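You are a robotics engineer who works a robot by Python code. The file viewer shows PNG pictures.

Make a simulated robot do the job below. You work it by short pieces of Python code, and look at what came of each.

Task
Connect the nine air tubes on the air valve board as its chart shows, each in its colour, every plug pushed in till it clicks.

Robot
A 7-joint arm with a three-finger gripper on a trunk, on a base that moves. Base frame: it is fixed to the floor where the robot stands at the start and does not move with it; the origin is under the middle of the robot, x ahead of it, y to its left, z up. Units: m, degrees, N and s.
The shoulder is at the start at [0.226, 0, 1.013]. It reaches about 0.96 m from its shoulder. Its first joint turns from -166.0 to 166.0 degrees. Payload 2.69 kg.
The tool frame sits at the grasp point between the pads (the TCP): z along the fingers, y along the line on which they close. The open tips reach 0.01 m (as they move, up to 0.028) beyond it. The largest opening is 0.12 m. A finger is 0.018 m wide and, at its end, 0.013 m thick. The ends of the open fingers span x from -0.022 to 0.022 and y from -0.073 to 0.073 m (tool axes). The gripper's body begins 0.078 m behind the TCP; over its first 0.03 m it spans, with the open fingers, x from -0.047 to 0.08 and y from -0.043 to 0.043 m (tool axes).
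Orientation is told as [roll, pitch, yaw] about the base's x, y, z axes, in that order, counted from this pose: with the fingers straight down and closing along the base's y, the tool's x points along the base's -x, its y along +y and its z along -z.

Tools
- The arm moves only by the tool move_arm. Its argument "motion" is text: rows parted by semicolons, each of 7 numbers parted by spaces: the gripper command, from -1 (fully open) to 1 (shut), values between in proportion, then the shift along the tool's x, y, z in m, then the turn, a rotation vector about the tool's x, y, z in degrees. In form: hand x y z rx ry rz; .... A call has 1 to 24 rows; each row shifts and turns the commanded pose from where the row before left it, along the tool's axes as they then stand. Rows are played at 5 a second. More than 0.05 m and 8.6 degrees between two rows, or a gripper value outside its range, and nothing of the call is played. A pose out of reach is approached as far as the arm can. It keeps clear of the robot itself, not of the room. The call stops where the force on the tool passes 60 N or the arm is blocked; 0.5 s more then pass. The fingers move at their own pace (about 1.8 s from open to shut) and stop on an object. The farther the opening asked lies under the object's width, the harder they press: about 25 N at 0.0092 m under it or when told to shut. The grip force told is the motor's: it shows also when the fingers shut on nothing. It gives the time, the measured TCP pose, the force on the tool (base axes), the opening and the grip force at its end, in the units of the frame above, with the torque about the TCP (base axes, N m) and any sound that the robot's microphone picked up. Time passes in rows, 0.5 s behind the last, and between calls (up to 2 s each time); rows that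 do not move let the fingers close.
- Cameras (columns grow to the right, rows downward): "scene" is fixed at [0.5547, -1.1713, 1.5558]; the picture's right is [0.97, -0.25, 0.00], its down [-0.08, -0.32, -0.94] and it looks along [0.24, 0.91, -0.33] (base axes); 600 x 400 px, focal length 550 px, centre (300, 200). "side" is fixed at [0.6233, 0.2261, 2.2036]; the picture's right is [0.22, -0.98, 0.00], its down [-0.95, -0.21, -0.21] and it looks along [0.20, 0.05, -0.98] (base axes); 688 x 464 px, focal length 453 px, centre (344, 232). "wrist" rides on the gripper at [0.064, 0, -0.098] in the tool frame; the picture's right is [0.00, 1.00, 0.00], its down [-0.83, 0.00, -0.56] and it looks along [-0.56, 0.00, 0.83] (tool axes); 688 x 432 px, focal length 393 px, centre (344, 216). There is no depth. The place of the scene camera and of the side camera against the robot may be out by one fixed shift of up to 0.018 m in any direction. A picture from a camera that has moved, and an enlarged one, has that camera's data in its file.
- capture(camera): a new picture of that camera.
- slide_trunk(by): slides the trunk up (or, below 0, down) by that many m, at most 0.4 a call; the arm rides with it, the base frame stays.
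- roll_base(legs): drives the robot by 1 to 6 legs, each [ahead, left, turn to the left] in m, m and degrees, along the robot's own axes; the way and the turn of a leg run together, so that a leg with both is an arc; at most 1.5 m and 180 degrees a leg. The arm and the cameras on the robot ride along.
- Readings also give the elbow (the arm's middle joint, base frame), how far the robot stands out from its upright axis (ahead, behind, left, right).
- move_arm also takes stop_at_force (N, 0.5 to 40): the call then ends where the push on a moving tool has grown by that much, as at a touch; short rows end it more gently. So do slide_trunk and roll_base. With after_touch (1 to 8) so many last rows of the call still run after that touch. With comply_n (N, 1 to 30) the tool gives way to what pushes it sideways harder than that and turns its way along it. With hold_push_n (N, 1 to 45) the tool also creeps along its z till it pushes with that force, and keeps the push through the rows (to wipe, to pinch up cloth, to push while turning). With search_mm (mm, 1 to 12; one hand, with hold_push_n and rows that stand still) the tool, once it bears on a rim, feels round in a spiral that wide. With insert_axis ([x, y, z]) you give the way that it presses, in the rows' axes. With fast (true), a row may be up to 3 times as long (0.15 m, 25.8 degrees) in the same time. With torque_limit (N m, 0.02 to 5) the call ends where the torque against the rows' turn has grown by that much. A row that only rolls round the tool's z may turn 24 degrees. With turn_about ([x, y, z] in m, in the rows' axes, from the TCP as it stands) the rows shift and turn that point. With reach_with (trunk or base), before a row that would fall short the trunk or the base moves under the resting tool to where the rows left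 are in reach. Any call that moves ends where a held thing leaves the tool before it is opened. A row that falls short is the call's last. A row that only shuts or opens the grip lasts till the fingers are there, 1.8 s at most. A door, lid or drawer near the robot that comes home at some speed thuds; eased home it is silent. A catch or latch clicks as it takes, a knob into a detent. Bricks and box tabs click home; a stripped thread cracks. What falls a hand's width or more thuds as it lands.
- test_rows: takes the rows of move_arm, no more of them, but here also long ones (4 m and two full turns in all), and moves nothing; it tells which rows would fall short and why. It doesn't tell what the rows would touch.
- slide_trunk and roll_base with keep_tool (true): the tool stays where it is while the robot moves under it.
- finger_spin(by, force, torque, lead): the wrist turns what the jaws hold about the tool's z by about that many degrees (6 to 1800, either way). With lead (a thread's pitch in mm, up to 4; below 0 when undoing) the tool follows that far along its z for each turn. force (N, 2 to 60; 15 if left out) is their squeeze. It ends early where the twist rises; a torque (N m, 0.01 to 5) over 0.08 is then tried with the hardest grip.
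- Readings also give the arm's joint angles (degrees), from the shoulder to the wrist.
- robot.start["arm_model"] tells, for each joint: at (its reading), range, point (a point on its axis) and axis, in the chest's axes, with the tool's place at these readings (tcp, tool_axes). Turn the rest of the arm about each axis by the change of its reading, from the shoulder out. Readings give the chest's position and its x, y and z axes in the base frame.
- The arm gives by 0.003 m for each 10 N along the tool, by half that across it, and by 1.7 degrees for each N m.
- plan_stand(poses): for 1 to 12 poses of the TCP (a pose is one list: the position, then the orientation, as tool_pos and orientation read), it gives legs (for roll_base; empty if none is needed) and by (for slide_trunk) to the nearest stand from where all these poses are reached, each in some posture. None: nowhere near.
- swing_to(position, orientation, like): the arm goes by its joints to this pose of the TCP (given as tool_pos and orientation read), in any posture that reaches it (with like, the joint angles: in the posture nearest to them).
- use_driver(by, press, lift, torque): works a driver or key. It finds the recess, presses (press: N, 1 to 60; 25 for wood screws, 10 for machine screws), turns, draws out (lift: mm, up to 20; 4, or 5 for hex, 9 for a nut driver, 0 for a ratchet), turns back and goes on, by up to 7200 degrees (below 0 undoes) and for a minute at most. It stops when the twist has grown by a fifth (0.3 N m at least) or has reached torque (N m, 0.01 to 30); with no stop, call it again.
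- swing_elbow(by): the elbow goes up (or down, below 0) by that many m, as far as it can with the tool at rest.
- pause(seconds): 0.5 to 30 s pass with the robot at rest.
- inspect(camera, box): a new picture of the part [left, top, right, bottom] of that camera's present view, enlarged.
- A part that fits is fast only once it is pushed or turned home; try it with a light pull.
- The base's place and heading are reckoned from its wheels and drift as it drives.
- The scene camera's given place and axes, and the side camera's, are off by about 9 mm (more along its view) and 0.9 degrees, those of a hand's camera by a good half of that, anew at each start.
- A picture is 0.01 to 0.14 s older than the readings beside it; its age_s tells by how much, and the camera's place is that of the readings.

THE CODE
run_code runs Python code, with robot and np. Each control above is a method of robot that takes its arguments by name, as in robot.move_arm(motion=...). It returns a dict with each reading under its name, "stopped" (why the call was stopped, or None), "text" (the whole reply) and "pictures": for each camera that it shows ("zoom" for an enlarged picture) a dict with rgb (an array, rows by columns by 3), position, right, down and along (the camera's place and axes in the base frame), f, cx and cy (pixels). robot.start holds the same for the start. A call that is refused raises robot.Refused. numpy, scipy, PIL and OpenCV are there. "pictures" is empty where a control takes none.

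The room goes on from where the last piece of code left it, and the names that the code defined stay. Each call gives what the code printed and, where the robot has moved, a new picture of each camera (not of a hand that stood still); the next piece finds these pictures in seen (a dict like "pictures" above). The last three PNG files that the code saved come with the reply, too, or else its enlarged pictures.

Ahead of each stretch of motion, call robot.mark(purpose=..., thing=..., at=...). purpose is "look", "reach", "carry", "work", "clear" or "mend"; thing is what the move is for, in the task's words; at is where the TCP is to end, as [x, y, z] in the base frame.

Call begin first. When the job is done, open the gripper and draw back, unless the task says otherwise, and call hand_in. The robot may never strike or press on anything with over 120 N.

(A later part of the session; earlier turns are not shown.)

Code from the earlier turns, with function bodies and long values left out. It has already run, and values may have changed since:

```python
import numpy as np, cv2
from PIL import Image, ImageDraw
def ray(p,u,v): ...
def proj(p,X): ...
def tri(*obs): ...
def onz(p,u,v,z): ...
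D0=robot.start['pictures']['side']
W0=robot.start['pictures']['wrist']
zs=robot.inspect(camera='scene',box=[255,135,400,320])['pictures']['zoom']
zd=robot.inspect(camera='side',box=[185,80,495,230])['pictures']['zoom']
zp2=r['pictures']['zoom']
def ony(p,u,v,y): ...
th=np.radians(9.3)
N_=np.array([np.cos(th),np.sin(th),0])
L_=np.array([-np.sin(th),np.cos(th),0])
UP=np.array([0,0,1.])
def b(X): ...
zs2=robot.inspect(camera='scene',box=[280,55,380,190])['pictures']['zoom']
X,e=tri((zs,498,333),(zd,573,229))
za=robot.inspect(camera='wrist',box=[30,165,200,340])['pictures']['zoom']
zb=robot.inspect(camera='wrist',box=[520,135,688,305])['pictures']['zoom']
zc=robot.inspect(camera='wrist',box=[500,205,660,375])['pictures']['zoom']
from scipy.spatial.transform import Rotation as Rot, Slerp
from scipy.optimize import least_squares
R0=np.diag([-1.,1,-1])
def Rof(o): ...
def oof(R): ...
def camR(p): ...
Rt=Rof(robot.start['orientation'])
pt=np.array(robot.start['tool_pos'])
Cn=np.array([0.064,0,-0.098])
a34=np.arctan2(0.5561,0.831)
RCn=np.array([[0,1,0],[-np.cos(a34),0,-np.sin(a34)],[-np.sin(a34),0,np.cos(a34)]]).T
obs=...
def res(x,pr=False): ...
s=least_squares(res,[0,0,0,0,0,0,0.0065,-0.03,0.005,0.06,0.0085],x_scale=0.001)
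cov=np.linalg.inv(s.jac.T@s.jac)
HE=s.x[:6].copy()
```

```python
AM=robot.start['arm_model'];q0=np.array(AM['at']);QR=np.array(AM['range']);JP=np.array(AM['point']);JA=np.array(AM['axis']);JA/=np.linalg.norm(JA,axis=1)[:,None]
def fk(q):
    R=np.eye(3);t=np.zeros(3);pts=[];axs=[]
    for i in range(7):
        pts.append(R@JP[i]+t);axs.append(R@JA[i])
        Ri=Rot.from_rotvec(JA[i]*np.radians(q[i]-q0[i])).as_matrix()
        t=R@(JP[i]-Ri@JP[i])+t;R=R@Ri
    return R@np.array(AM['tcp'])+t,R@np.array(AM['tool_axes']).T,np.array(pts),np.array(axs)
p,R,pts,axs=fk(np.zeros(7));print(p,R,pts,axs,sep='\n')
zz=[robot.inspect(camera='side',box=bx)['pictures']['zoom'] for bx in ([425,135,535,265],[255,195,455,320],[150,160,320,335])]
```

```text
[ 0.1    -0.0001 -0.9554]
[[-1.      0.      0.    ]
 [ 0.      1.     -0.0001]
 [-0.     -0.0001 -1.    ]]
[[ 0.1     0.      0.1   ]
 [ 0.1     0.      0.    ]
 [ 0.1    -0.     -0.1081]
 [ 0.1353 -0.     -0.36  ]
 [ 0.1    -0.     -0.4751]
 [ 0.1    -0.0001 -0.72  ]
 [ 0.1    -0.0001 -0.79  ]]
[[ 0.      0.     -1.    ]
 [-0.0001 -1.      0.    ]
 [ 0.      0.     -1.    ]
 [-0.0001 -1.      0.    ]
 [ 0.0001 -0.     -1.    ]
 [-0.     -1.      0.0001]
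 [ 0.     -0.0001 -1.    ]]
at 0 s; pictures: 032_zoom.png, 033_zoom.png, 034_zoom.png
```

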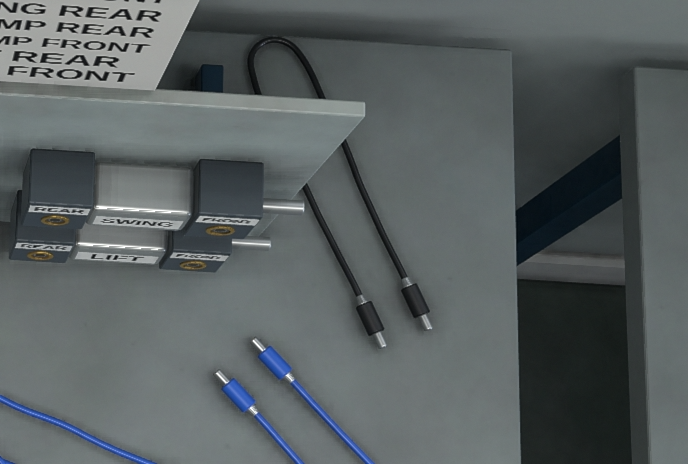

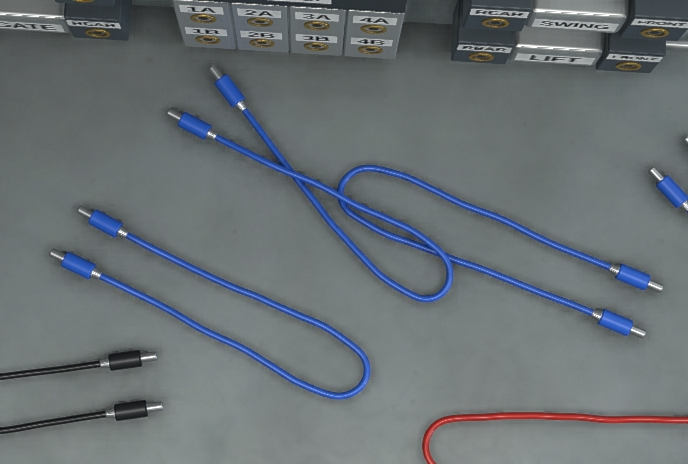

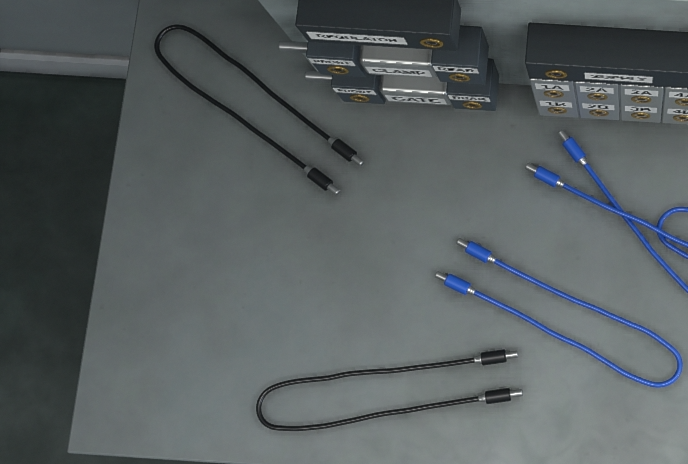

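```python
ZT=0.80
PL={'kR1':(0,(383,347),(360,295)),'kR2':(0,(429,330),(405,278)),'bR1':(0,(219,372),(256,413)),'bR2':(0,(254,339),(293,380)),
'bX1':(1,(213,67),(244,108)),'bX2':(1,(168,112),(215,136)),'bY1':(1,(662,289),(610,268)),'bY2':(1,(645,333),(594,313)),
'bL1':(1,(79,210),(127,235)),'bL2':(1,(51,252),(100,276)),
'kL1':(2,(364,163),(328,139)),'kL2':(2,(339,192),(304,169)),'kF1':(2,(517,353),(474,360)),'kF2':(2,(523,393),(478,399))}
plugs={}
for k,(i,a,c) in PL.items():
    A=onz(zz[i],*a,ZT+0.008);C=onz(zz[i],*c,ZT+0.008);plugs[k]=(A,C)
plugs['r1']=(onz(zp2,434,176,ZT+.008),onz(zp2,262,177,ZT+.008));plugs['r2']=(onz(zp2,444,330,ZT+.008),onz(zp2,272,331,ZT+.008))
for k,(A,C) in plugs.items():
    d=b(A)-b(C);print(k,b(A),round(np.linalg.norm(d),4),round(np.degrees(np.arctan2(d[1],d[0])),1))
# analytic IK with swivel
def ik_all(p,R,sw):
    """p,R in chest axes; sw swivel deg (0 elbow down, + elbow to right side/up). returns list of q"""
    S=np.array([0.1,0,0]);W=p-0.2354*R[:,2];D=W-S;d=np.linalg.norm(D)
    l1=np.hypot(.36,.0353)
    if d>2*l1-1e-4: return []
    e=D/d;h=np.sqrt(l1**2-d*d/4);dn=np.array([0,0,-1.]);dn=dn-(dn@e)*e;dn/=np.linalg.norm(dn);rt=np.cross(e,UP);rt/=np.linalg.norm(rt)
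    k=np.cos(np.radians(sw))*dn+np.sin(np.radians(sw))*rt
    E=S+D/2+h*k
    al=np.arcsin(h/l1);de=np.arctan2(.0353,.36)
    out=[]
    # bending toward +x of upper arm; elbow offset +x -> axis lies further out than E
    an=al+de;ua=np.cos(an)*e+np.sin(an)*k;ux=np.sin(an)*e-np.cos(an)*k
    Ru=np.array([ux,np.cross(-ua,ux),-ua]).T
    q4=np.degrees(2*an)
    Rf=Ru@Rot.from_rotvec([0,-np.radians(q4),0]).as_matrix()
    Rw=Rf.T@R@R0
    def zyz(M):
        a,bb,c=Rot.from_matrix(M).as_euler('ZYZ',degrees=True);w=lambda x:(x+180)%360-180
        return [(-a,-bb,-c),(w(-a+180),bb,w(-c+180))]
    for s_ in zyz(Ru):
        for w_ in zyz(Rw):
            q=np.array([*s_,q4,*w_]);out.append((q,E,W))
    return out
p,R,_,_=fk(q0)
for sw in (60,90,100):
    for q,E,W in ik_all(p,R,sw): print(sw,q.round(1),np.abs(fk(q)[0]-p).max().round(4),E)
```

```text
kR1 [ 0.9762 -0.3228  0.808 ] 0.0503 -156.7
kR2 [ 0.9939 -0.3636  0.808 ] 0.0508 -156.1
bR1 [ 0.9454 -0.1785  0.808 ] 0.0477 43.3
bR2 [ 0.9769 -0.209   0.808 ] 0.0491 44.6
bX1 [1.0185 0.23   0.808 ] 0.0487 39.9
bX2 [0.9734 0.2683 0.808 ] 0.0491 65.8
bY1 [ 0.8359 -0.1872  0.808 ] 0.0497 -109.2
bY2 [ 0.7956 -0.1724  0.808 ] 0.0483 -108.4
bL1 [0.8776 0.3421 0.808 ] 0.0497 65.8
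bL2 [0.8379 0.364  0.808 ] 0.0499 67.4
kL1 [0.966  0.4624 0.808 ] 0.0535 -120.3
kL2 [0.929  0.4884 0.808 ] 0.0515 -119.7
kF1 [0.7514 0.2624 0.808 ] 0.0501 -77.5
kF2 [0.7063 0.252  0.808 ] 0.0519 -79.2
r1 [ 0.7255 -0.2832  0.808 ] 0.0507 -86.4
r2 [ 0.6812 -0.2859  0.808 ] 0.0503 -86.4
60 [ -76.7  -85.1  129.4  107.2   97.7 -129.     4.9] 0.0001 [ 0.0439 -0.3572 -0.0085]
60 [ -76.7  -85.1  129.4  107.2  -82.3  129.  -175.1] 0.0 [ 0.0439 -0.3572 -0.0085]
60 [ 103.3   85.1  -50.6  107.2   97.7 -129.     4.9] 0.0001 [ 0.0439 -0.3572 -0.0085]
60 [ 103.3   85.1  -50.6  107.2  -82.3  129.  -175.1] 0.0001 [ 0.0439 -0.3572 -0.0085]
90 [ -64.4 -105.8  112.5  107.2  112.5 -105.7   -2.1] 0.0001 [-0.0188 -0.3232  0.1109]
90 [ -64.4 -105.8  112.5  107.2  -67.5  105.7  177.9] 0.0 [-0.0188 -0.3232  0.1109]
90 [ 115.6  105.8  -67.5  107.2  112.5 -105.7   -2.1] 0.0001 [-0.0188 -0.3232  0.1109]
90 [115.6 105.8 -67.5 107.2 -67.5 105.7 177.9] 0.0 [-0.0188 -0.3232  0.1109]
100 [ -61.5 -113.3  107.5  107.2  117.7  -98.5   -5.6] 0.0001 [-0.0263 -0.3028  0.1524]
100 [ -61.5 -113.3  107.5  107.2  -62.3   98.5  174.4] 0.0 [-0.0263 -0.3028  0.1524]
100 [118.5 113.3 -72.5 107.2 117.7 -98.5  -5.6] 0.0001 [-0.0263 -0.3028  0.1524]
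100 [118.5 113.3 -72.5 107.2 -62.3  98.5 174.4] 0.0 [-0.0263 -0.3028  0.1524]
at 0 s; pictures: none, as the robot has not moved
```

```python
def Rb(yaw,a,roll=0):
    "tool rotation in board axes: plug heading yaw, tilt a, roll about plug axis"
    return Rot.from_euler('z',yaw,degrees=True).as_matrix()@Rot.from_euler('x',roll,degrees=True).as_matrix()@Rot.from_euler('y',-a,degrees=True).as_matrix()@R0
def feas(Sh,p,R,sws=range(40,171,10)):
    ok=[]
    for sw in sws:
        for q,E,W in ik_all(p-Sh+[0.1,0,0],R,sw):
            if q[1]>0 and q[5]<0:
                m=min((q-QR[:,0]).min(),(QR[:,1]-q).min())
                if m>3: ok.append(sw)
    return ok
ports={'liftF':(-0.143,0.861),'liftR':(-0.009,0.861),'swingF':(-0.143,0.967),'swingR':(-0.009,0.967),'4B':(0.102,0.88),'4A':(0.102,0.94),'1B':(0.225,0.88),'gateF':(0.468,0.861),'clampF':(0.468,0.967),'reg':(0.347,1.073)}
def poses():
    P={}
    for k,(A,C) in plugs.items():
        d=b(A)-b(C);d/=np.linalg.norm(d);R=Rb(np.degrees(np.arctan2(d[1],d[0])),12)
        P[k]=(b(A)-0.0375*d-0.025*R[:,2],R)
    for k,(v,z) in ports.items():
        R=Rb(0,12);P[k]=(np.array([1.017-0.0235,v,z])-0.025*R[:,2],R)
    return P
PP=poses()
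for Sh in ([0.5,-0.05,1.013],[0.5,0.05,1.013],[0.55,0.05,1.013],[0.52,0.0,1.036]):
    print(Sh,{k:(lambda o:(o[0],o[-1]) if o else None)(feas(np.array(Sh),*v)) for k,v in PP.items()})
```

```text
[0.5, -0.05, 1.013] {'kR1': (120, 130), 'kR2': (80, 140), 'bR1': (60, 120), 'bR2': (60, 120), 'bX1': (60, 120), 'bX2': (60, 120), 'bY1': (90, 120), 'bY2': (110, 120), 'bL1': (60, 120), 'bL2': (60, 120), 'kL1': None, 'kL2': None, 'kF1': (90, 100), 'kF2': (90, 120), 'r1': None, 'r2': None, 'liftF': (70, 110), 'liftR': (70, 110), 'swingF': (70, 110), 'swingR': (80, 110), '4B': (70, 110), '4A': (80, 110), '1B': (70, 110), 'gateF': (40, 140), 'clampF': (50, 140), 'reg': (90, 100)}
[0.5, 0.05, 1.013] {'kR1': (80, 140), 'kR2': (70, 140), 'bR1': (60, 120), 'bR2': (60, 120), 'bX1': (60, 120), 'bX2': (60, 120), 'bY1': (90, 120), 'bY2': (90, 120), 'bL1': (60, 120), 'bL2': (60, 120), 'kL1': None, 'kL2': None, 'kF1': (90, 100), 'kF2': (90, 120), 'r1': (80, 120), 'r2': (80, 110), 'liftF': (60, 110), 'liftR': (70, 110), 'swingF': (70, 110), 'swingR': (80, 110), '4B': (70, 110), '4A': (80, 110), '1B': (70, 110), 'gateF': (70, 120), 'clampF': (80, 110), 'reg': (90, 100)}
[0.55, 0.05, 1.013] {'kR1': (80, 130), 'kR2': (80, 140), 'bR1': (60, 120), 'bR2': (60, 120), 'bX1': (60, 120), 'bX2': (60, 120), 'bY1': (90, 120), 'bY2': (90, 110), 'bL1': (60, 120), 'bL2': (60, 120), 'kL1': (80, 110), 'kL2': (80, 130), 'kF1': (90, 120), 'kF2': (90, 110), 'r1': (80, 110), 'r2': None, 'liftF': (70, 110), 'liftR': (70, 110), 'swingF': (70, 110), 'swingR': (80, 110), '4B': (70, 110), '4A': (80, 110), '1B': (80, 110), 'gateF': (70, 120), 'clampF': (80, 110), 'reg': (90, 100)}
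[0.52, 0.0, 1.036] {'kR1': (80, 140), 'kR2': (80, 140), 'bR1': (60, 120), 'bR2': (60, 120), 'bX1': (60, 120), 'bX2': (60, 120), 'bY1': (90, 120), 'bY2': (90, 120), 'bL1': (60, 120), 'bL2': (60, 120), 'kL1': None, 'kL2': None, 'kF1': (80, 120), 'kF2': (80, 120), 'r1': None, 'r2': None, 'liftF': (60, 120), 'liftR': (70, 110), 'swingF': (70, 110), 'swingR': (80, 110), '4B': (70, 110), '4A': (80, 110), '1B': (70, 120), 'gateF': (60, 130), 'clampF': (70, 120), 'reg': (90, 100)}
at 0 s; pictures: none, as the robot has not moved
```

```python
robot.mark(purpose='reach',thing='black tube at the right of the board',at=[0.768,-0.217,1.0])
r=robot.roll_base(legs=[[0.271,0.052,9.3]])
print(r['text']);LAST=r
```

```text
t: 2.2
tool_pos: [0.7758, -0.2126, 0.9991]
orientation: [0.1, 0.0, 9.8]
contact_force: [0.3, 0.4, -0.6]
ft_torque: [0.01, 0.0, -0.02]
width: 0.1199
gripper_force: 0.1
joint angles: [114.6, 103.4, -65.9, 107.1, 110.9, -108.1, -1.1]
elbow: [0.4354, -0.2336, 1.1088]
trunk travel left (down, up): [-0.59, 0.023]
robot x, y, heading: [0.2724, 0.0793, 9.7]
stands out: [0.496, 0.306, 0.306, 0.45]
chest position: [0.3947, 0.0962, 1.0139]
chest axes: [[0.9854, 0.1704, -0.0001], [-0.1704, 0.9854, 0.0], [0.0001, 0.0001, 1.0]]
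at 2 s; pictures: scene, wrist, side
```

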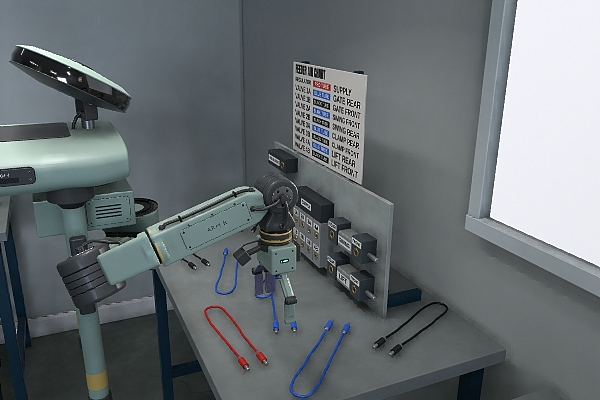

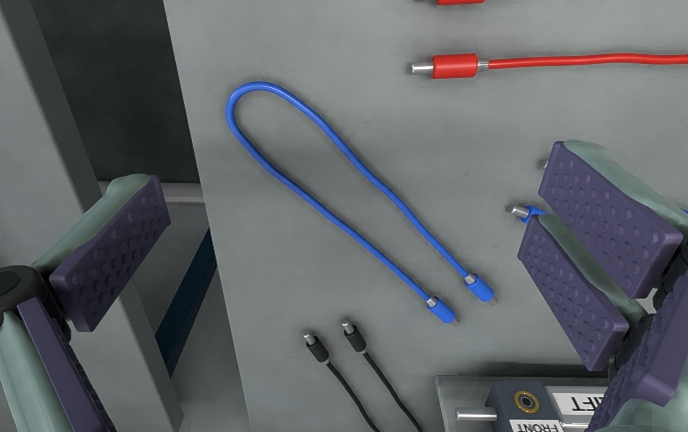

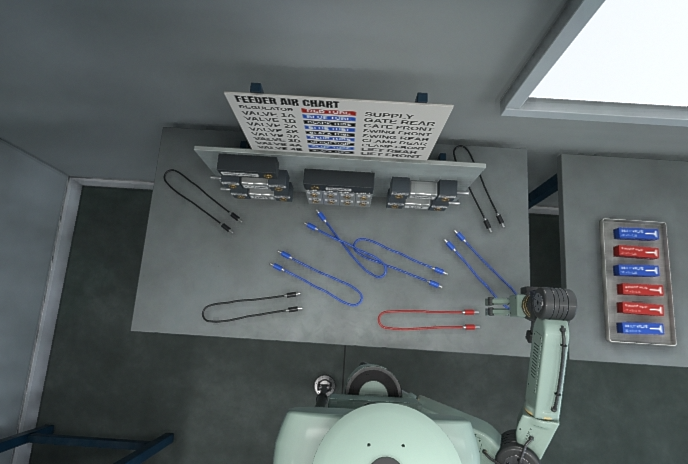

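```python
from scipy.interpolate import PchipInterpolator
def tool_from_cam(p):
    R=camR(p);U,_,V=np.linalg.svd(R);R=U@V@RCn.T
    return np.array(p['position'])-R@Cn,R
def toolpose(r,pic=None):
    p=np.array(r['tool_pos'],float);R=Rof(r['orientation'])
    if pic is not None:
        p2,R2=tool_from_cam(pic);p=(p+p2)/2;R=Rot.from_matrix([R,R2]).mean().as_matrix()
    return p,R
def fixcam(pic,T=None,he=None):
    he=HE if he is None else he
    p,R=T if T is not None else pic.get('T') or tool_from_cam(pic)
    Rc=R@RCn@Rot.from_rotvec(he[3:6]).as_matrix()
    o=dict(pic);o.update(position=p+R@(Cn+he[:3]),right=Rc[:,0],down=Rc[:,1],along=Rc[:,2],T=(p,R));return o
def wz(box=None):
    "corrected wrist picture (zoomed if box)"
    pic=(robot.inspect(camera='wrist',box=[int(round(x)) for x in box])['pictures']['zoom'] if box is not None else robot.capture(camera='wrist')['pictures']['wrist'])
    return fixcam(pic,toolpose(LAST,pic))
def boxat(c,w,W=688,H=432):
    h=w*H/W;x=min(max(c[0]-w/2,0),W-w);y=min(max(c[1]-h/2,0),H-h);return [int(x),int(y),int(x+w),int(y+h)]
print(tool_from_cam(seen['wrist'])[0],oof(tool_from_cam(seen['wrist'])[1]),LAST['tool_pos'])
v1a=wz(boxat((333,345),115));v1b=wz(boxat((500,395),115));v1c=wz(boxat((465,300),115))
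```

```text
[ 0.7741 -0.2119  0.9988] [-0.0349  0.028  10.0402] [0.7758, -0.2126, 0.9991]
at 2 s; pictures: 037_zoom.png, 038_zoom.png, 039_zoom.png
```

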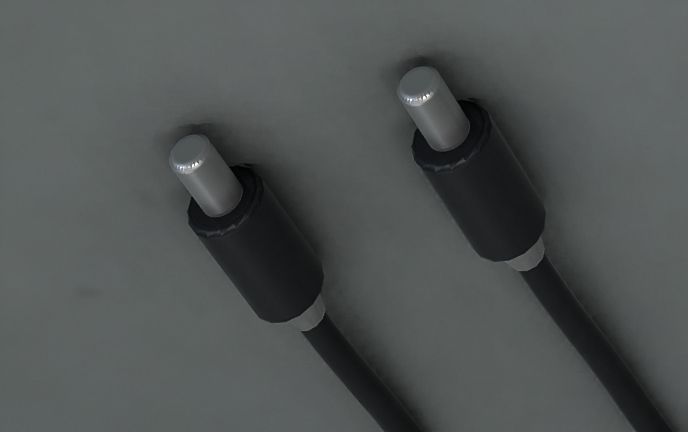

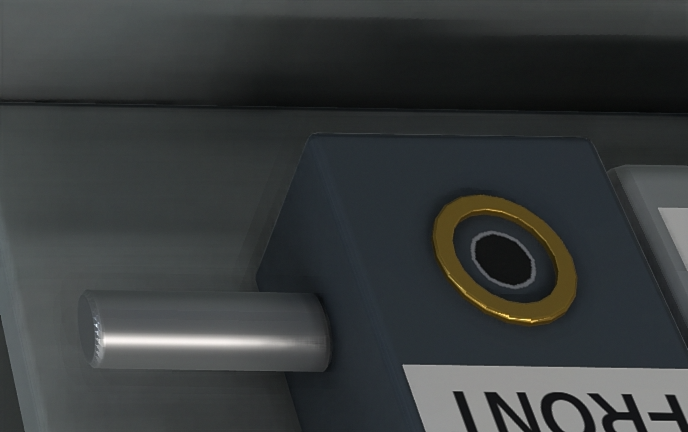

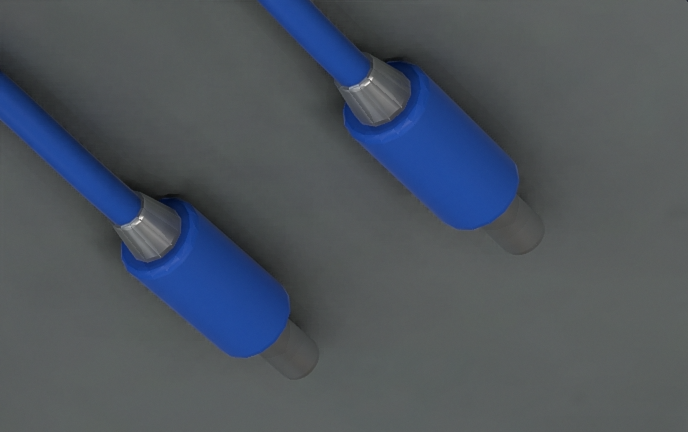

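```python
from scipy.spatial import ConvexHull
from scipy.ndimage import map_coordinates, gaussian_filter
DIM=dict(R=0.008,Lb=0.029,Ls=0.014,rs=0.004)
def projn(p,X):
    d=np.asarray(X)-p['position'];z=d@p['along']
    return np.stack([p['cx']+p['f']*(d@p['right'])/z,p['cy']+p['f']*(d@p['down'])/z],-1)
def dirv(yaw,pitch=0): 
    y,t=np.radians([yaw,pitch]);return np.array([np.cos(y)*np.cos(t),np.sin(y)*np.cos(t),np.sin(t)])
ANG=np.linspace(0,2*np.pi,48,endpoint=False)
def parts(P,d,D=None):
    D=D or DIM;e1=np.cross(d,UP+[1e-3,0,0]);e1/=np.linalg.norm(e1);e2=np.cross(d,e1)
    ring=lambda s,r:P+s*d+r*(np.cos(ANG)[:,None]*e1+np.sin(ANG)[:,None]*e2)
    R,Lb,Ls,rs=D['R'],D['Lb'],D['Ls'],D['rs'];c=0.0008
    return [np.vstack([ring(0,R-c),ring(-c,R),ring(-Lb+c,R),ring(-Lb,R-c)]),np.vstack([ring(0,rs),ring(Ls-c,rs),ring(Ls,rs-c)]),np.vstack([ring(-Lb,0.0058),ring(-Lb-0.008,0.004)])]
def contour(pic,P,d,D=None,use=(0,1),step=5):
    ps=parts(P,d,D);uv=[projn(pic,x) for x in ps];H=[ConvexHull(x).vertices for x in uv]
    sc=(pic['position']-P)@d
    order=[1,0,2] if sc>0 else ([2,0,1] if sc<-0.029 else [0,1,2])
    out=[]
    for k in use:
        h=H[k];front=[uv[j][H[j]].astype(np.float32) for j in order[:order.index(k)]]
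        acc=0
        for i in range(len(h)):
            A,B=uv[k][h[i]],uv[k][h[(i+1)%len(h)]];l=np.linalg.norm(B-A)
            if l<1e-6: continue
            t=(B-A)/l;n=np.array([t[1],-t[0]])
            while acc<l:
                f=acc/l;X=A+f*(B-A);acc+=step
                if all(cv2.pointPolygonTest(F,(float(X[0]),float(X[1])),True)<-2 for F in front): out.append((k,h[i],h[(i+1)%len(h)],f,n[0],n[1],X[0],X[1]))
            acc-=l
    return np.array(out)
def edges(pic,C,rng,mask=None):
    if 'sm' not in pic: pic['sm']=gaussian_filter(np.sqrt(pic['rgb'].astype(float)),(1,1,0))
    t=np.arange(-rng,rng+.01,0.5);X=C[:,None,6:8]+t[None,:,None]*C[:,None,4:6]-0.5
    V=np.stack([map_coordinates(pic['sm'][...,c],[X[...,1],X[...,0]],order=1,mode='nearest') for c in range(3)],-1)
    G=np.linalg.norm(np.gradient(V,axis=1),axis=2);Gw=G*(1-0.4*(t/rng)**2);j=Gw.argmax(1);g=G[np.arange(len(C)),j]
    ok=(g>0.05)&(j>0)&(j<len(t)-1);Hh,Ww=pic['rgb'].shape[:2]
    ok&=(C[:,6]>3)&(C[:,6]<Ww-3)&(C[:,7]>3)&(C[:,7]<Hh-3)
    E=C[:,6:8]+t[j][:,None]*C[:,4:6]
    if mask is not None: ok&=mask(pic,C[:,6:8])
    return E,ok
def fitplug(pics,x0,free=(0,1,3),rngs=(14,8,4,3),dims=False,mask=None,show='fit.png',prior=None):
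    "x=[P(3),yaw,pitch]"
    x=np.array(list(x0)+[DIM['R'],DIM['Lb'],DIM['Ls'],DIM['rs']],float);fr=list(free)+([5,6,7,8] if dims is True else list(dims or []))
    sc=np.array([1e-3]*3+[1,1]+[1e-3]*4);mk=lambda x:(x[:3],dirv(x[3],x[4]),dict(zip(('R','Lb','Ls','rs'),x[5:])))
    for rg in rngs:
        dat=[]
        for pic in pics:
            C=contour(pic,*mk(x));E,ok=edges(pic,C,rg,mask);dat.append((pic,C[ok],E[ok]))
        def rs(y):
            z=x.copy();z[fr]=y;ps=parts(*mk(z));o=[]
            for pic,C,E in dat:
                uv=[projn(pic,a) for a in ps]
                X=np.array([uv[int(c[0])][int(c[1])]*(1-c[3])+uv[int(c[0])][int(c[2])]*c[3] for c in C]).reshape(-1,2)
                o.append(((X-E)*C[:,4:6]).sum(1))
            if prior is not None: o.append(np.atleast_1d(prior(z)))
            return np.concatenate(o)
        s=least_squares(rs,x[fr],x_scale=sc[fr],loss='cauchy',f_scale=max(rg/5,0.7));x[fr]=s.x
    ims=[]
    for pic in pics:
        im=np.clip(255*(pic['rgb']/255.)**0.65,0,255).astype(np.uint8).copy()
        for c in contour(pic,*mk(x),use=(0,1,2)): cv2.circle(im,(int(c[6]),int(c[7])),1,(0,255,0),-1)
        ims.append(im)
    if show: tile(ims,show)
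    return x,float(np.median(np.abs(s.fun))),float((np.abs(s.fun)<1.5).mean())
def tile(ims,name):
    h=max(i.shape[0] for i in ims);Image.fromarray(np.hstack([np.pad(i,((0,h-i.shape[0]),(0,0),(0,0))) for i in ims])).save(name)
def guess(pic,tip,back,z):
    A=onz(pic,*tip,z);B=onz(pic,*back,z);d=(A-B)/np.linalg.norm(A-B)
    return [*(A-DIM['Ls']*d),np.degrees(np.arctan2(d[1],d[0])),0]
for nm,pic,t,bk in (('kR1',v1a,(417,86),(520,250)),('kR2',v1a,(188,154),(298,310)),('bR1',v1c,(525,236),(352,70)),('bR2',v1c,(298,360),(127,208))):
    x,e,g=fitplug([pic],guess(pic,t,bk,0.808),dims=True,show=nm+'.png');print(nm,x,b(x[:3]),e,g)
```

```text
kR1 [   1.0387   -0.1572    0.808  -145.5692    0.        0.0076    0.0293    0.0145    0.0042] [ 0.9996 -0.323   0.808 ] 0.08544028928595687 0.9920634920634921
kR2 [   1.0642   -0.1954    0.808  -145.5182    0.        0.0076    0.0293    0.0145    0.0042] [ 1.0187 -0.3648  0.808 ] 0.12786860644884374 0.9444444444444444
bR1 [ 0.9621 -0.0306  0.808  54.4566  0.      0.008   0.0288  0.0148  0.0042] [ 0.9445 -0.1857  0.808 ] 0.049079030517723866 1.0
bR2 [ 0.9992 -0.0581  0.808  54.3733  0.      0.0079  0.0289  0.0148  0.0041] [ 0.9766 -0.2188  0.808 ] 0.06983277042363344 0.990990990990991
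at 2 s; pictures: kR2.png, bR1.png, bR2.png
```

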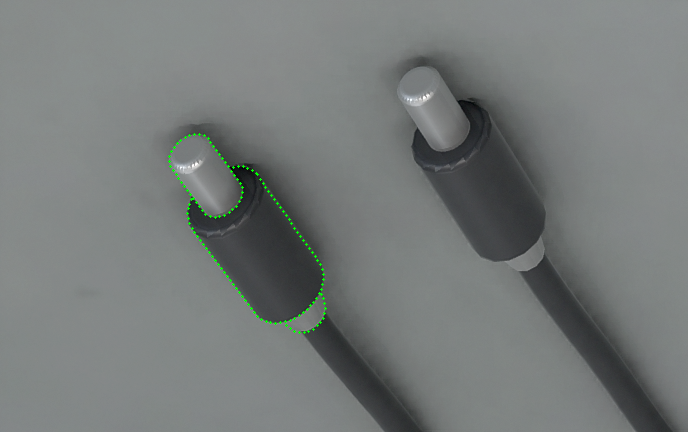

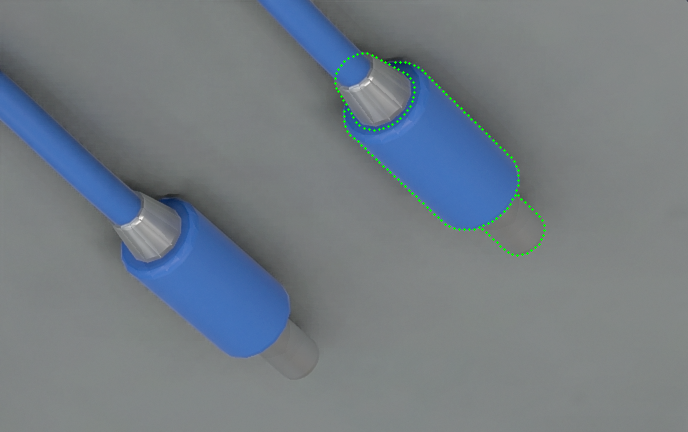

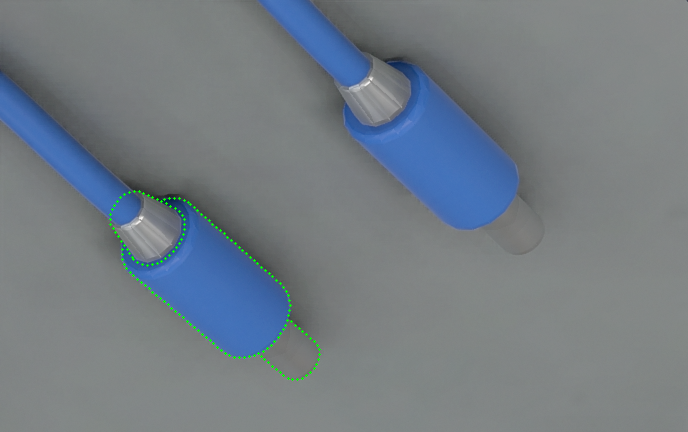

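```python
v1=fixcam(seen['wrist'],toolpose(LAST,seen['wrist']))
for zt in (0.80,0.812):
    print('board corner',b(onz(v1,435,376,zt)),'port',b(onz(v1b,504,259,zt+0.063)),'rod end',b(onz(v1b,90,328,zt+0.063)),'table edge',b(onz(v1,222,300,zt)))
def gw(w): return 1-w/0.06
def mkpath(wps,vmax=0.04,wmax=8.3,ease=1.5):
    "wps: list of (p,R,g); returns resampled list without the first"
    P=np.array([w[0] for w in wps],float);Rs=Rot.from_matrix([w[1] for w in wps]);G=np.array([w[2] for w in wps],float)
    c=np.maximum(np.linalg.norm(np.diff(P,axis=0),axis=1)/vmax,np.degrees((Rs[:-1].inv()*Rs[1:]).magnitude())/wmax)+1e-3
    s=np.r_[0,np.cumsum(c)];t=np.linspace(0,s[-1],400);t[-1]=s[-1]
    Pd=PchipInterpolator(s,P)(t) if len(s)>2 else P[0]+(P[1]-P[0])*(t/s[-1])[:,None]
    Rd=Slerp(s,Rs)(t);Gd=np.interp(t,s,G)
    c=np.maximum(np.linalg.norm(np.diff(Pd,axis=0),axis=1)/vmax,np.degrees((Rd[:-1].inv()*Rd[1:]).magnitude())/wmax)+1e-6
    S=np.r_[0,np.cumsum(c)];n=1
    while True:
        k=np.arange(n)+.5;w=np.minimum(1,np.minimum(k,n-k)/ease) if ease else np.ones(n)
        if w.sum()>=S[-1]: break
        n+=1
    tt=np.minimum(np.interp(np.cumsum(w)/w.sum()*S[-1],S,t),s[-1])
    return [(np.array([np.interp(x,t,Pd[:,i]) for i in range(3)]),Slerp(s,Rs)(x).as_matrix(),float(np.interp(x,t,Gd))) for x in tt]
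def rows(path,p,R):
    o=[]
    for p2,R2,g in path:
        d=R.T@(p2-p);w=np.degrees(Rot.from_matrix(R.T@R2).as_rotvec())
        o.append('%.4f %.5f %.5f %.5f %.3f %.3f %.3f'%(g,*d,*w));p,R=p2,R2
    return o
def BM(): return np.array([N_,L_,UP])
def boxpts(x,y,z,n=3):
    return np.array([[i,j,k] for i in np.linspace(*x,n) for j in np.linspace(*y,n) for k in np.linspace(*z,n)])
def handpts(w):
    return {'fing':np.vstack([boxpts((-.022,.022),(w/2,w/2+.013),(-.03,.027)),boxpts((-.009,.009),(-w/2-.013,-w/2),(-.03,.027))]),
     'link':boxpts((-.022,.022),(-max(.04,w/2+.02),max(.04,w/2+.02)),(-.078,-.025)),'body':boxpts((-.027,.027),(-.043,.043),(-.125,-.078),4),
     'box':boxpts((-.047,-.026),(-.018,.018),(-.13,-.083)),'cam':boxpts((.03,.092),(-.024,.024),(-.135,-.09)),'neck':boxpts((-.034,.034),(-.034,.034),(-.2,-.125))}
UP0,V0,ZT=1.015,0.157,0.806
def obstacles():
    u,v,z=UP0,V0,ZT
    O={'board':([u+.045,v-.377,z],[u+.057,v+.377,z+.315]),'chart':([u+.05,v-.225,z+.3],[u+.066,v+.225,z+.61]),'postR':([u+.055,v-.175,z],[u+.09,v-.145,z+.62]),'wall':([u+.26,-2,0],[3,2,3]),
     'footR':([u+.057,v-.337,z],[u+.2,v-.308,z+.032]),'valve':([u,v-.085,z+.045],[u+.045,v+.085,z+.225]),'reg':([u,v+.16,z+.24],[u+.045,v+.33,z+.31])}
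    for s,nm in ((1,'L'),(-1,'R')):
        for zz_,n2 in ((.063,'lo'),(.169,'hi')):
            a,c=sorted((v+s*.148,v+s*.33));O['cyl'+nm+n2]=([u,a,z+zz_-.022],[u+.045,c,z+zz_+.036])
            a,c=sorted((v+s*.33,v+s*.372));O['rod'+nm+n2]=([u+.016,a,z+zz_-.004],[u+.03,c,z+zz_+.014])
    return O
def dbox(X,B): return np.linalg.norm(np.maximum(np.maximum(np.array(B[0])-X,X-np.array(B[1])),0),axis=1)
def armsol(p,R,sw,r=None):
    r=r or LAST;C=np.array(r['chest position']);A=np.array(r['chest axes']).T
    for q,E,W in ik_all(A.T@(p-C),A.T@R,sw):
        if q[1]>0 and q[5]<0: return q,C+A@E,C+A@W,A@fk(q)[3][5]
def clearance(path,sw=95,skip=()):
    O=obstacles();best={};qs=[]
    for i,(p,R,g) in enumerate(path):
        H={k:((p+v@R.T)@BM().T,0) for k,v in handpts(0.06*(1-g)).items() if k not in skip}
        s=armsol(p,R,sw)
        if s:
            q,E,W,ax=s;qs.append(q);H['fore']=((W+(E-W)*np.linspace(.05,1,20)[:,None])@BM().T,0.042);H['j6']=((W+ax*np.linspace(-.035,.035,5)[:,None])@BM().T,0.04)
        else: qs.append(np.full(7,np.nan))
        for k,(X,rad) in H.items():
            for o,B in O.items():
                d=dbox(X,B).min()-rad
                if d<best.get(k,(9,))[0]: best[k]=(round(float(d),3),o,i)
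    qs=np.array(qs);print('clear',{k:v for k,v in best.items() if v[0]<0.06});print('q min',qs.min(0).round(0),'max',qs.max(0).round(0))
def W_(u,v,z): return u*N_+v*L_+z*UP
CMD=list(toolpose(LAST,seen['wrist']))+[-1.0]
TILT=12;ZTIP=0.028;DG=0.0235
def grasp(x,a=None,dg=None):
    a=TILT if a is None else a;dg=DG if dg is None else dg
    R=Rof([0,-a,x[3]]);G=np.array(x[:3])-dg*dirv(x[3])
    depth=(DIM['R']-0.0003-0.022*np.sin(np.radians(a)))/np.cos(np.radians(a))
    return G-(ZTIP-depth)*R[:,2],R
xk=np.array([1.0387,-0.1572,0.808,-145.57,0])
pg,Rg=grasp(xk);ph=pg+[0,0,0.06]-0.008*L_
wps=[tuple(CMD),(W_(0.85,-0.345,0.985),Rof([0,-6,-70]),0.0),(W_(0.97,-0.335,0.94),Rof([0,-11,-130]),gw(.028)),(ph,Rg,gw(.028))]
path=mkpath(wps);print(len(path),b(ph));clearance(path+[(pg,Rg,gw(.028))])
print(robot.test_rows(motion=';'.join(rows(path,*CMD[:2])))['text'])
```

```text
board corner [ 1.0884 -0.2156  0.8   ] port [ 1.0398 -0.1408  0.863 ] rod end [ 1.0624 -0.2091  0.863 ] table edge [ 0.9652 -0.4586  0.8   ]
board corner [ 1.0714 -0.2206  0.812 ] port [ 1.0207 -0.1508  0.875 ] rod end [ 1.0422 -0.2156  0.875 ] table edge [ 0.9532 -0.4538  0.812 ]
21 [ 1.0256 -0.3188  0.8923]
clear {'link': (0.042, 'board', 21), 'body': (0.03, 'board', 21), 'cam': (0.024, 'board', 18), 'neck': (0.029, 'board', 21), 'fore': (0.027, 'board', 21), 'j6': (-0.005, 'board', 21)}
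q min [  60.   96.  -92.   58.   92. -107.   -1.] max [ 117.  109.  -70.  107.  115. -100.  156.]
every row is in reach
at 2 s; pictures: scene, wrist, side
```

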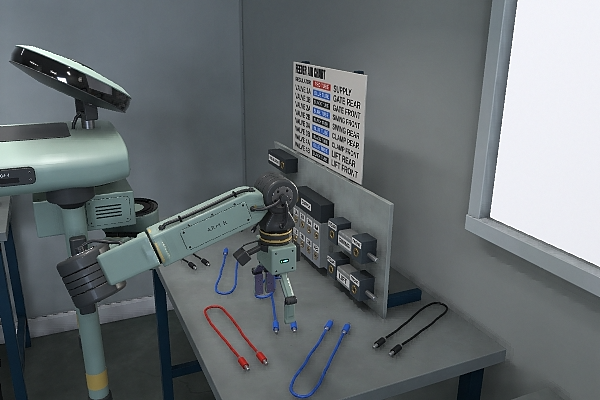

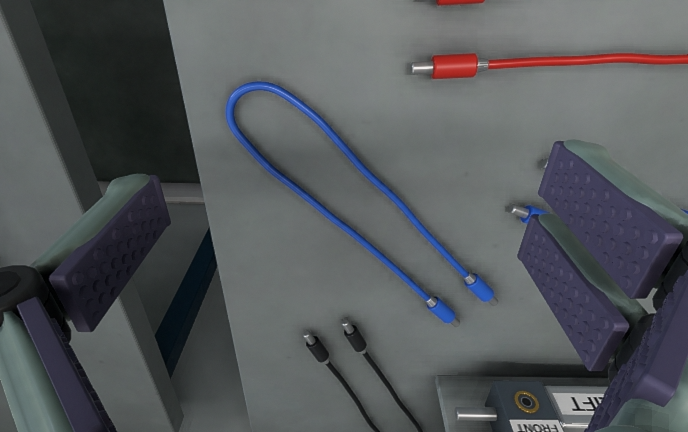

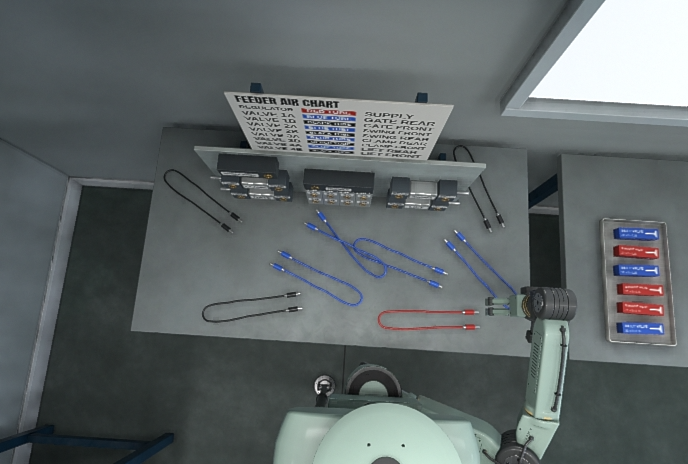

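```python
a1=robot.inspect(camera='side',box=[470,270,610,464])['pictures']['zoom']
a2=robot.inspect(camera='scene',box=[130,160,320,340])['pictures']['zoom']
p,R=CMD[:2];Wc=p-0.2354*R[:,2]
for z in (a1,a2): print(z['f'],(Wc-z['position'])@z['along'],'mm/px',1000*((Wc-z['position'])@z['along'])/z['f'],proj(z,Wc),proj(z,np.array(LAST['elbow'])),proj(z,p))
```

```text
1082.9 0.9587721347452441 mm/px 0.885374581905295 [395.9229  80.5165] [311.9162 451.8155] [294.9933  92.3386]
1221.1 1.034331276041347 mm/px 0.8470487888308469 [430.6123  61.545 ] [ 23.8799 252.5799] [433.0314 307.1504]
at 2 s; pictures: 042_zoom.png, 043_zoom.png
```

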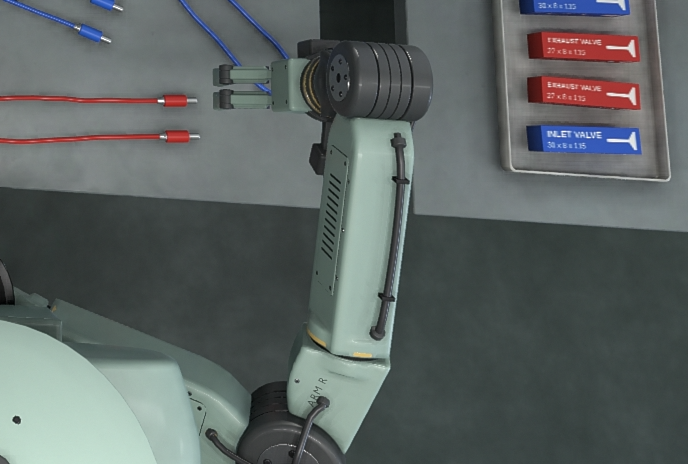

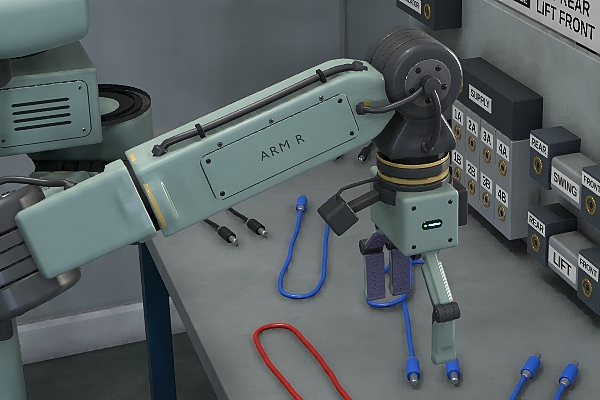

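```python
import inspect as _i
LOG=[]
def brief(r):
    print('t',r['t'],'pos',r['tool_pos'],'ori',r['orientation'],'F',r['contact_force'],'w',r['width'],'gf',r['gripper_force'],'stop',r['stopped'])
    for l in r['text'].split('\n'):
        if not l.startswith(('t:','tool_pos','orientation','contact_force','ft_torque','width','gripper_force','elbow','trunk travel','robot x','stands out','chest')): print('   ',l)
def play(path,**kw):
    global LAST,CMD
    for i in range(0,len(path),24):
        ch=path[i:i+24];r=robot.move_arm(motion=';'.join(rows(ch,*CMD[:2])),**kw);LAST=r;brief(r)
        T=toolpose(r,r['pictures'].get('wrist'))
        LOG.append((ch[-1],r['tool_pos'],r['orientation'],r['stopped']))
        if r['stopped'] or 'hold_push_n' in kw or 'comply_n' in kw:
            CMD=[T[0],T[1],ch[-1][2]];return r
        CMD=list(ch[-1]);print('    meas-cmd mm',((T[0]-CMD[0])*1000).round(1),'deg',np.degrees(Rot.from_matrix(T[1]@CMD[1].T).as_rotvec()).round(2))
    return r
def clearance(path,sw=95,skip=()):
    O=obstacles();best={};qs=[]
    for i,(p,R,g) in enumerate(path):
        H={k:((p+v@R.T)@BM().T,0) for k,v in handpts(0.06*(1-g)).items() if k not in skip}
        s=armsol(p,R,sw)
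        if s:
            q,E,W,ax=s;qs.append(q);H['fore']=((W+(E-W)*np.linspace(.05,1,20)[:,None])@BM().T,0.042);H['j6']=((W+ax*np.linspace(-.016,.016,3)[:,None])@BM().T,0.043)
        else: qs.append(np.full(7,np.nan))
        for k,(X,rad) in H.items():
            for o,B in O.items():
                d=dbox(X,B).min()-rad
                if d<best.get(k,(9,))[0]: best[k]=(round(float(d),3),o,i)
    qs=np.array(qs);print('clear',{k:v for k,v in best.items() if v[0]<0.05});print('q min',qs.min(0).round(0),'max',qs.max(0).round(0))
robot.mark(purpose='reach',thing='black tube, first plug',at=list(map(float,pg)))
r=play(path);print(list(r['pictures']))
```

```text
t 7.0 pos [1.0643, -0.1514, 0.893] ori [0.0, -11.8, -145.8] F [-0.3, 0.4, -0.1] w 0.0279 gf 0.0 stop None
    joint angles: [60.2, 104.8, -97.3, 57.8, 100.8, -102.2, 151.9]
    joints allow a turn about the tool's z of: [20.0, -320.0]
    meas-cmd mm [ 0.7 -2.5  0.7] deg [ 0.11 -0.17 -0.23]
[]
at 7 s; pictures: scene, wrist, side
```

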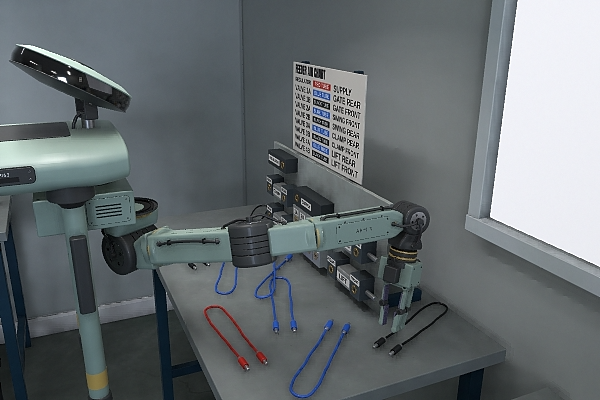

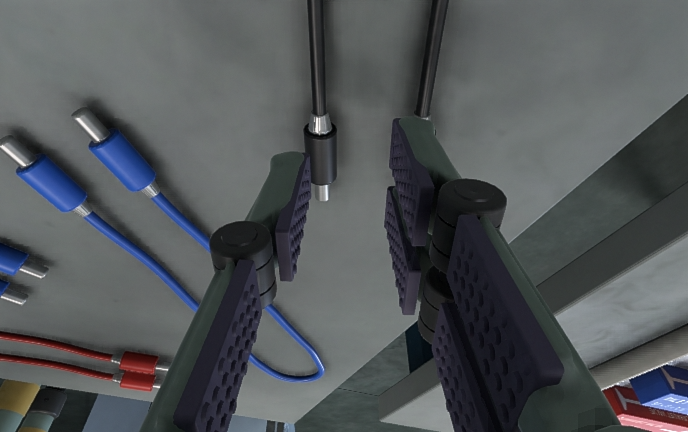

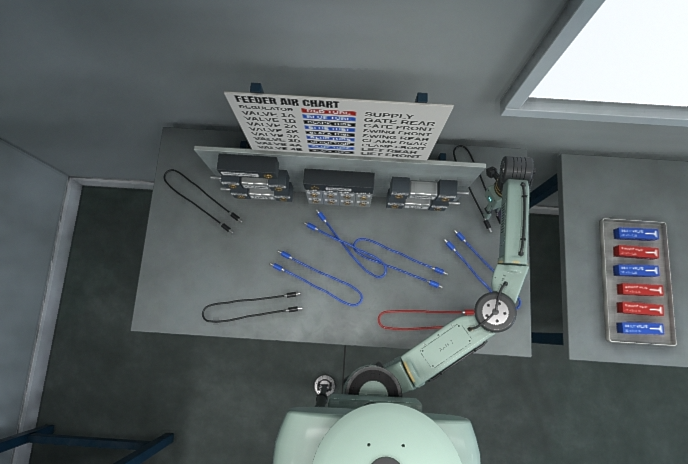

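```python
v2=wz();print(v2['T'][0],LAST['tool_pos'],tool_from_cam(seen['wrist'])[0])
v2a=wz(boxat((322,158),172));v2b=wz(boxat((80,165),200))
fa=wz(boxat((290,215),230));fb=wz(boxat((410,215),330))
for n,z in (('fa',fa),('fb',fb)):
    Image.fromarray(np.clip(255*(z['rgb']/255.)**0.55,0,255).astype(np.uint8)).resize((1376,864),Image.LANCZOS).save(n+'.png')
tile([v2a['rgb'],v2b['rgb']],'v2.png')
```

```text
[ 1.0643 -0.1514  0.8924] [1.0643, -0.1514, 0.893] [ 1.0642 -0.1515  0.8918]
at 7 s; pictures: fa.png, fb.png, v2.png
```

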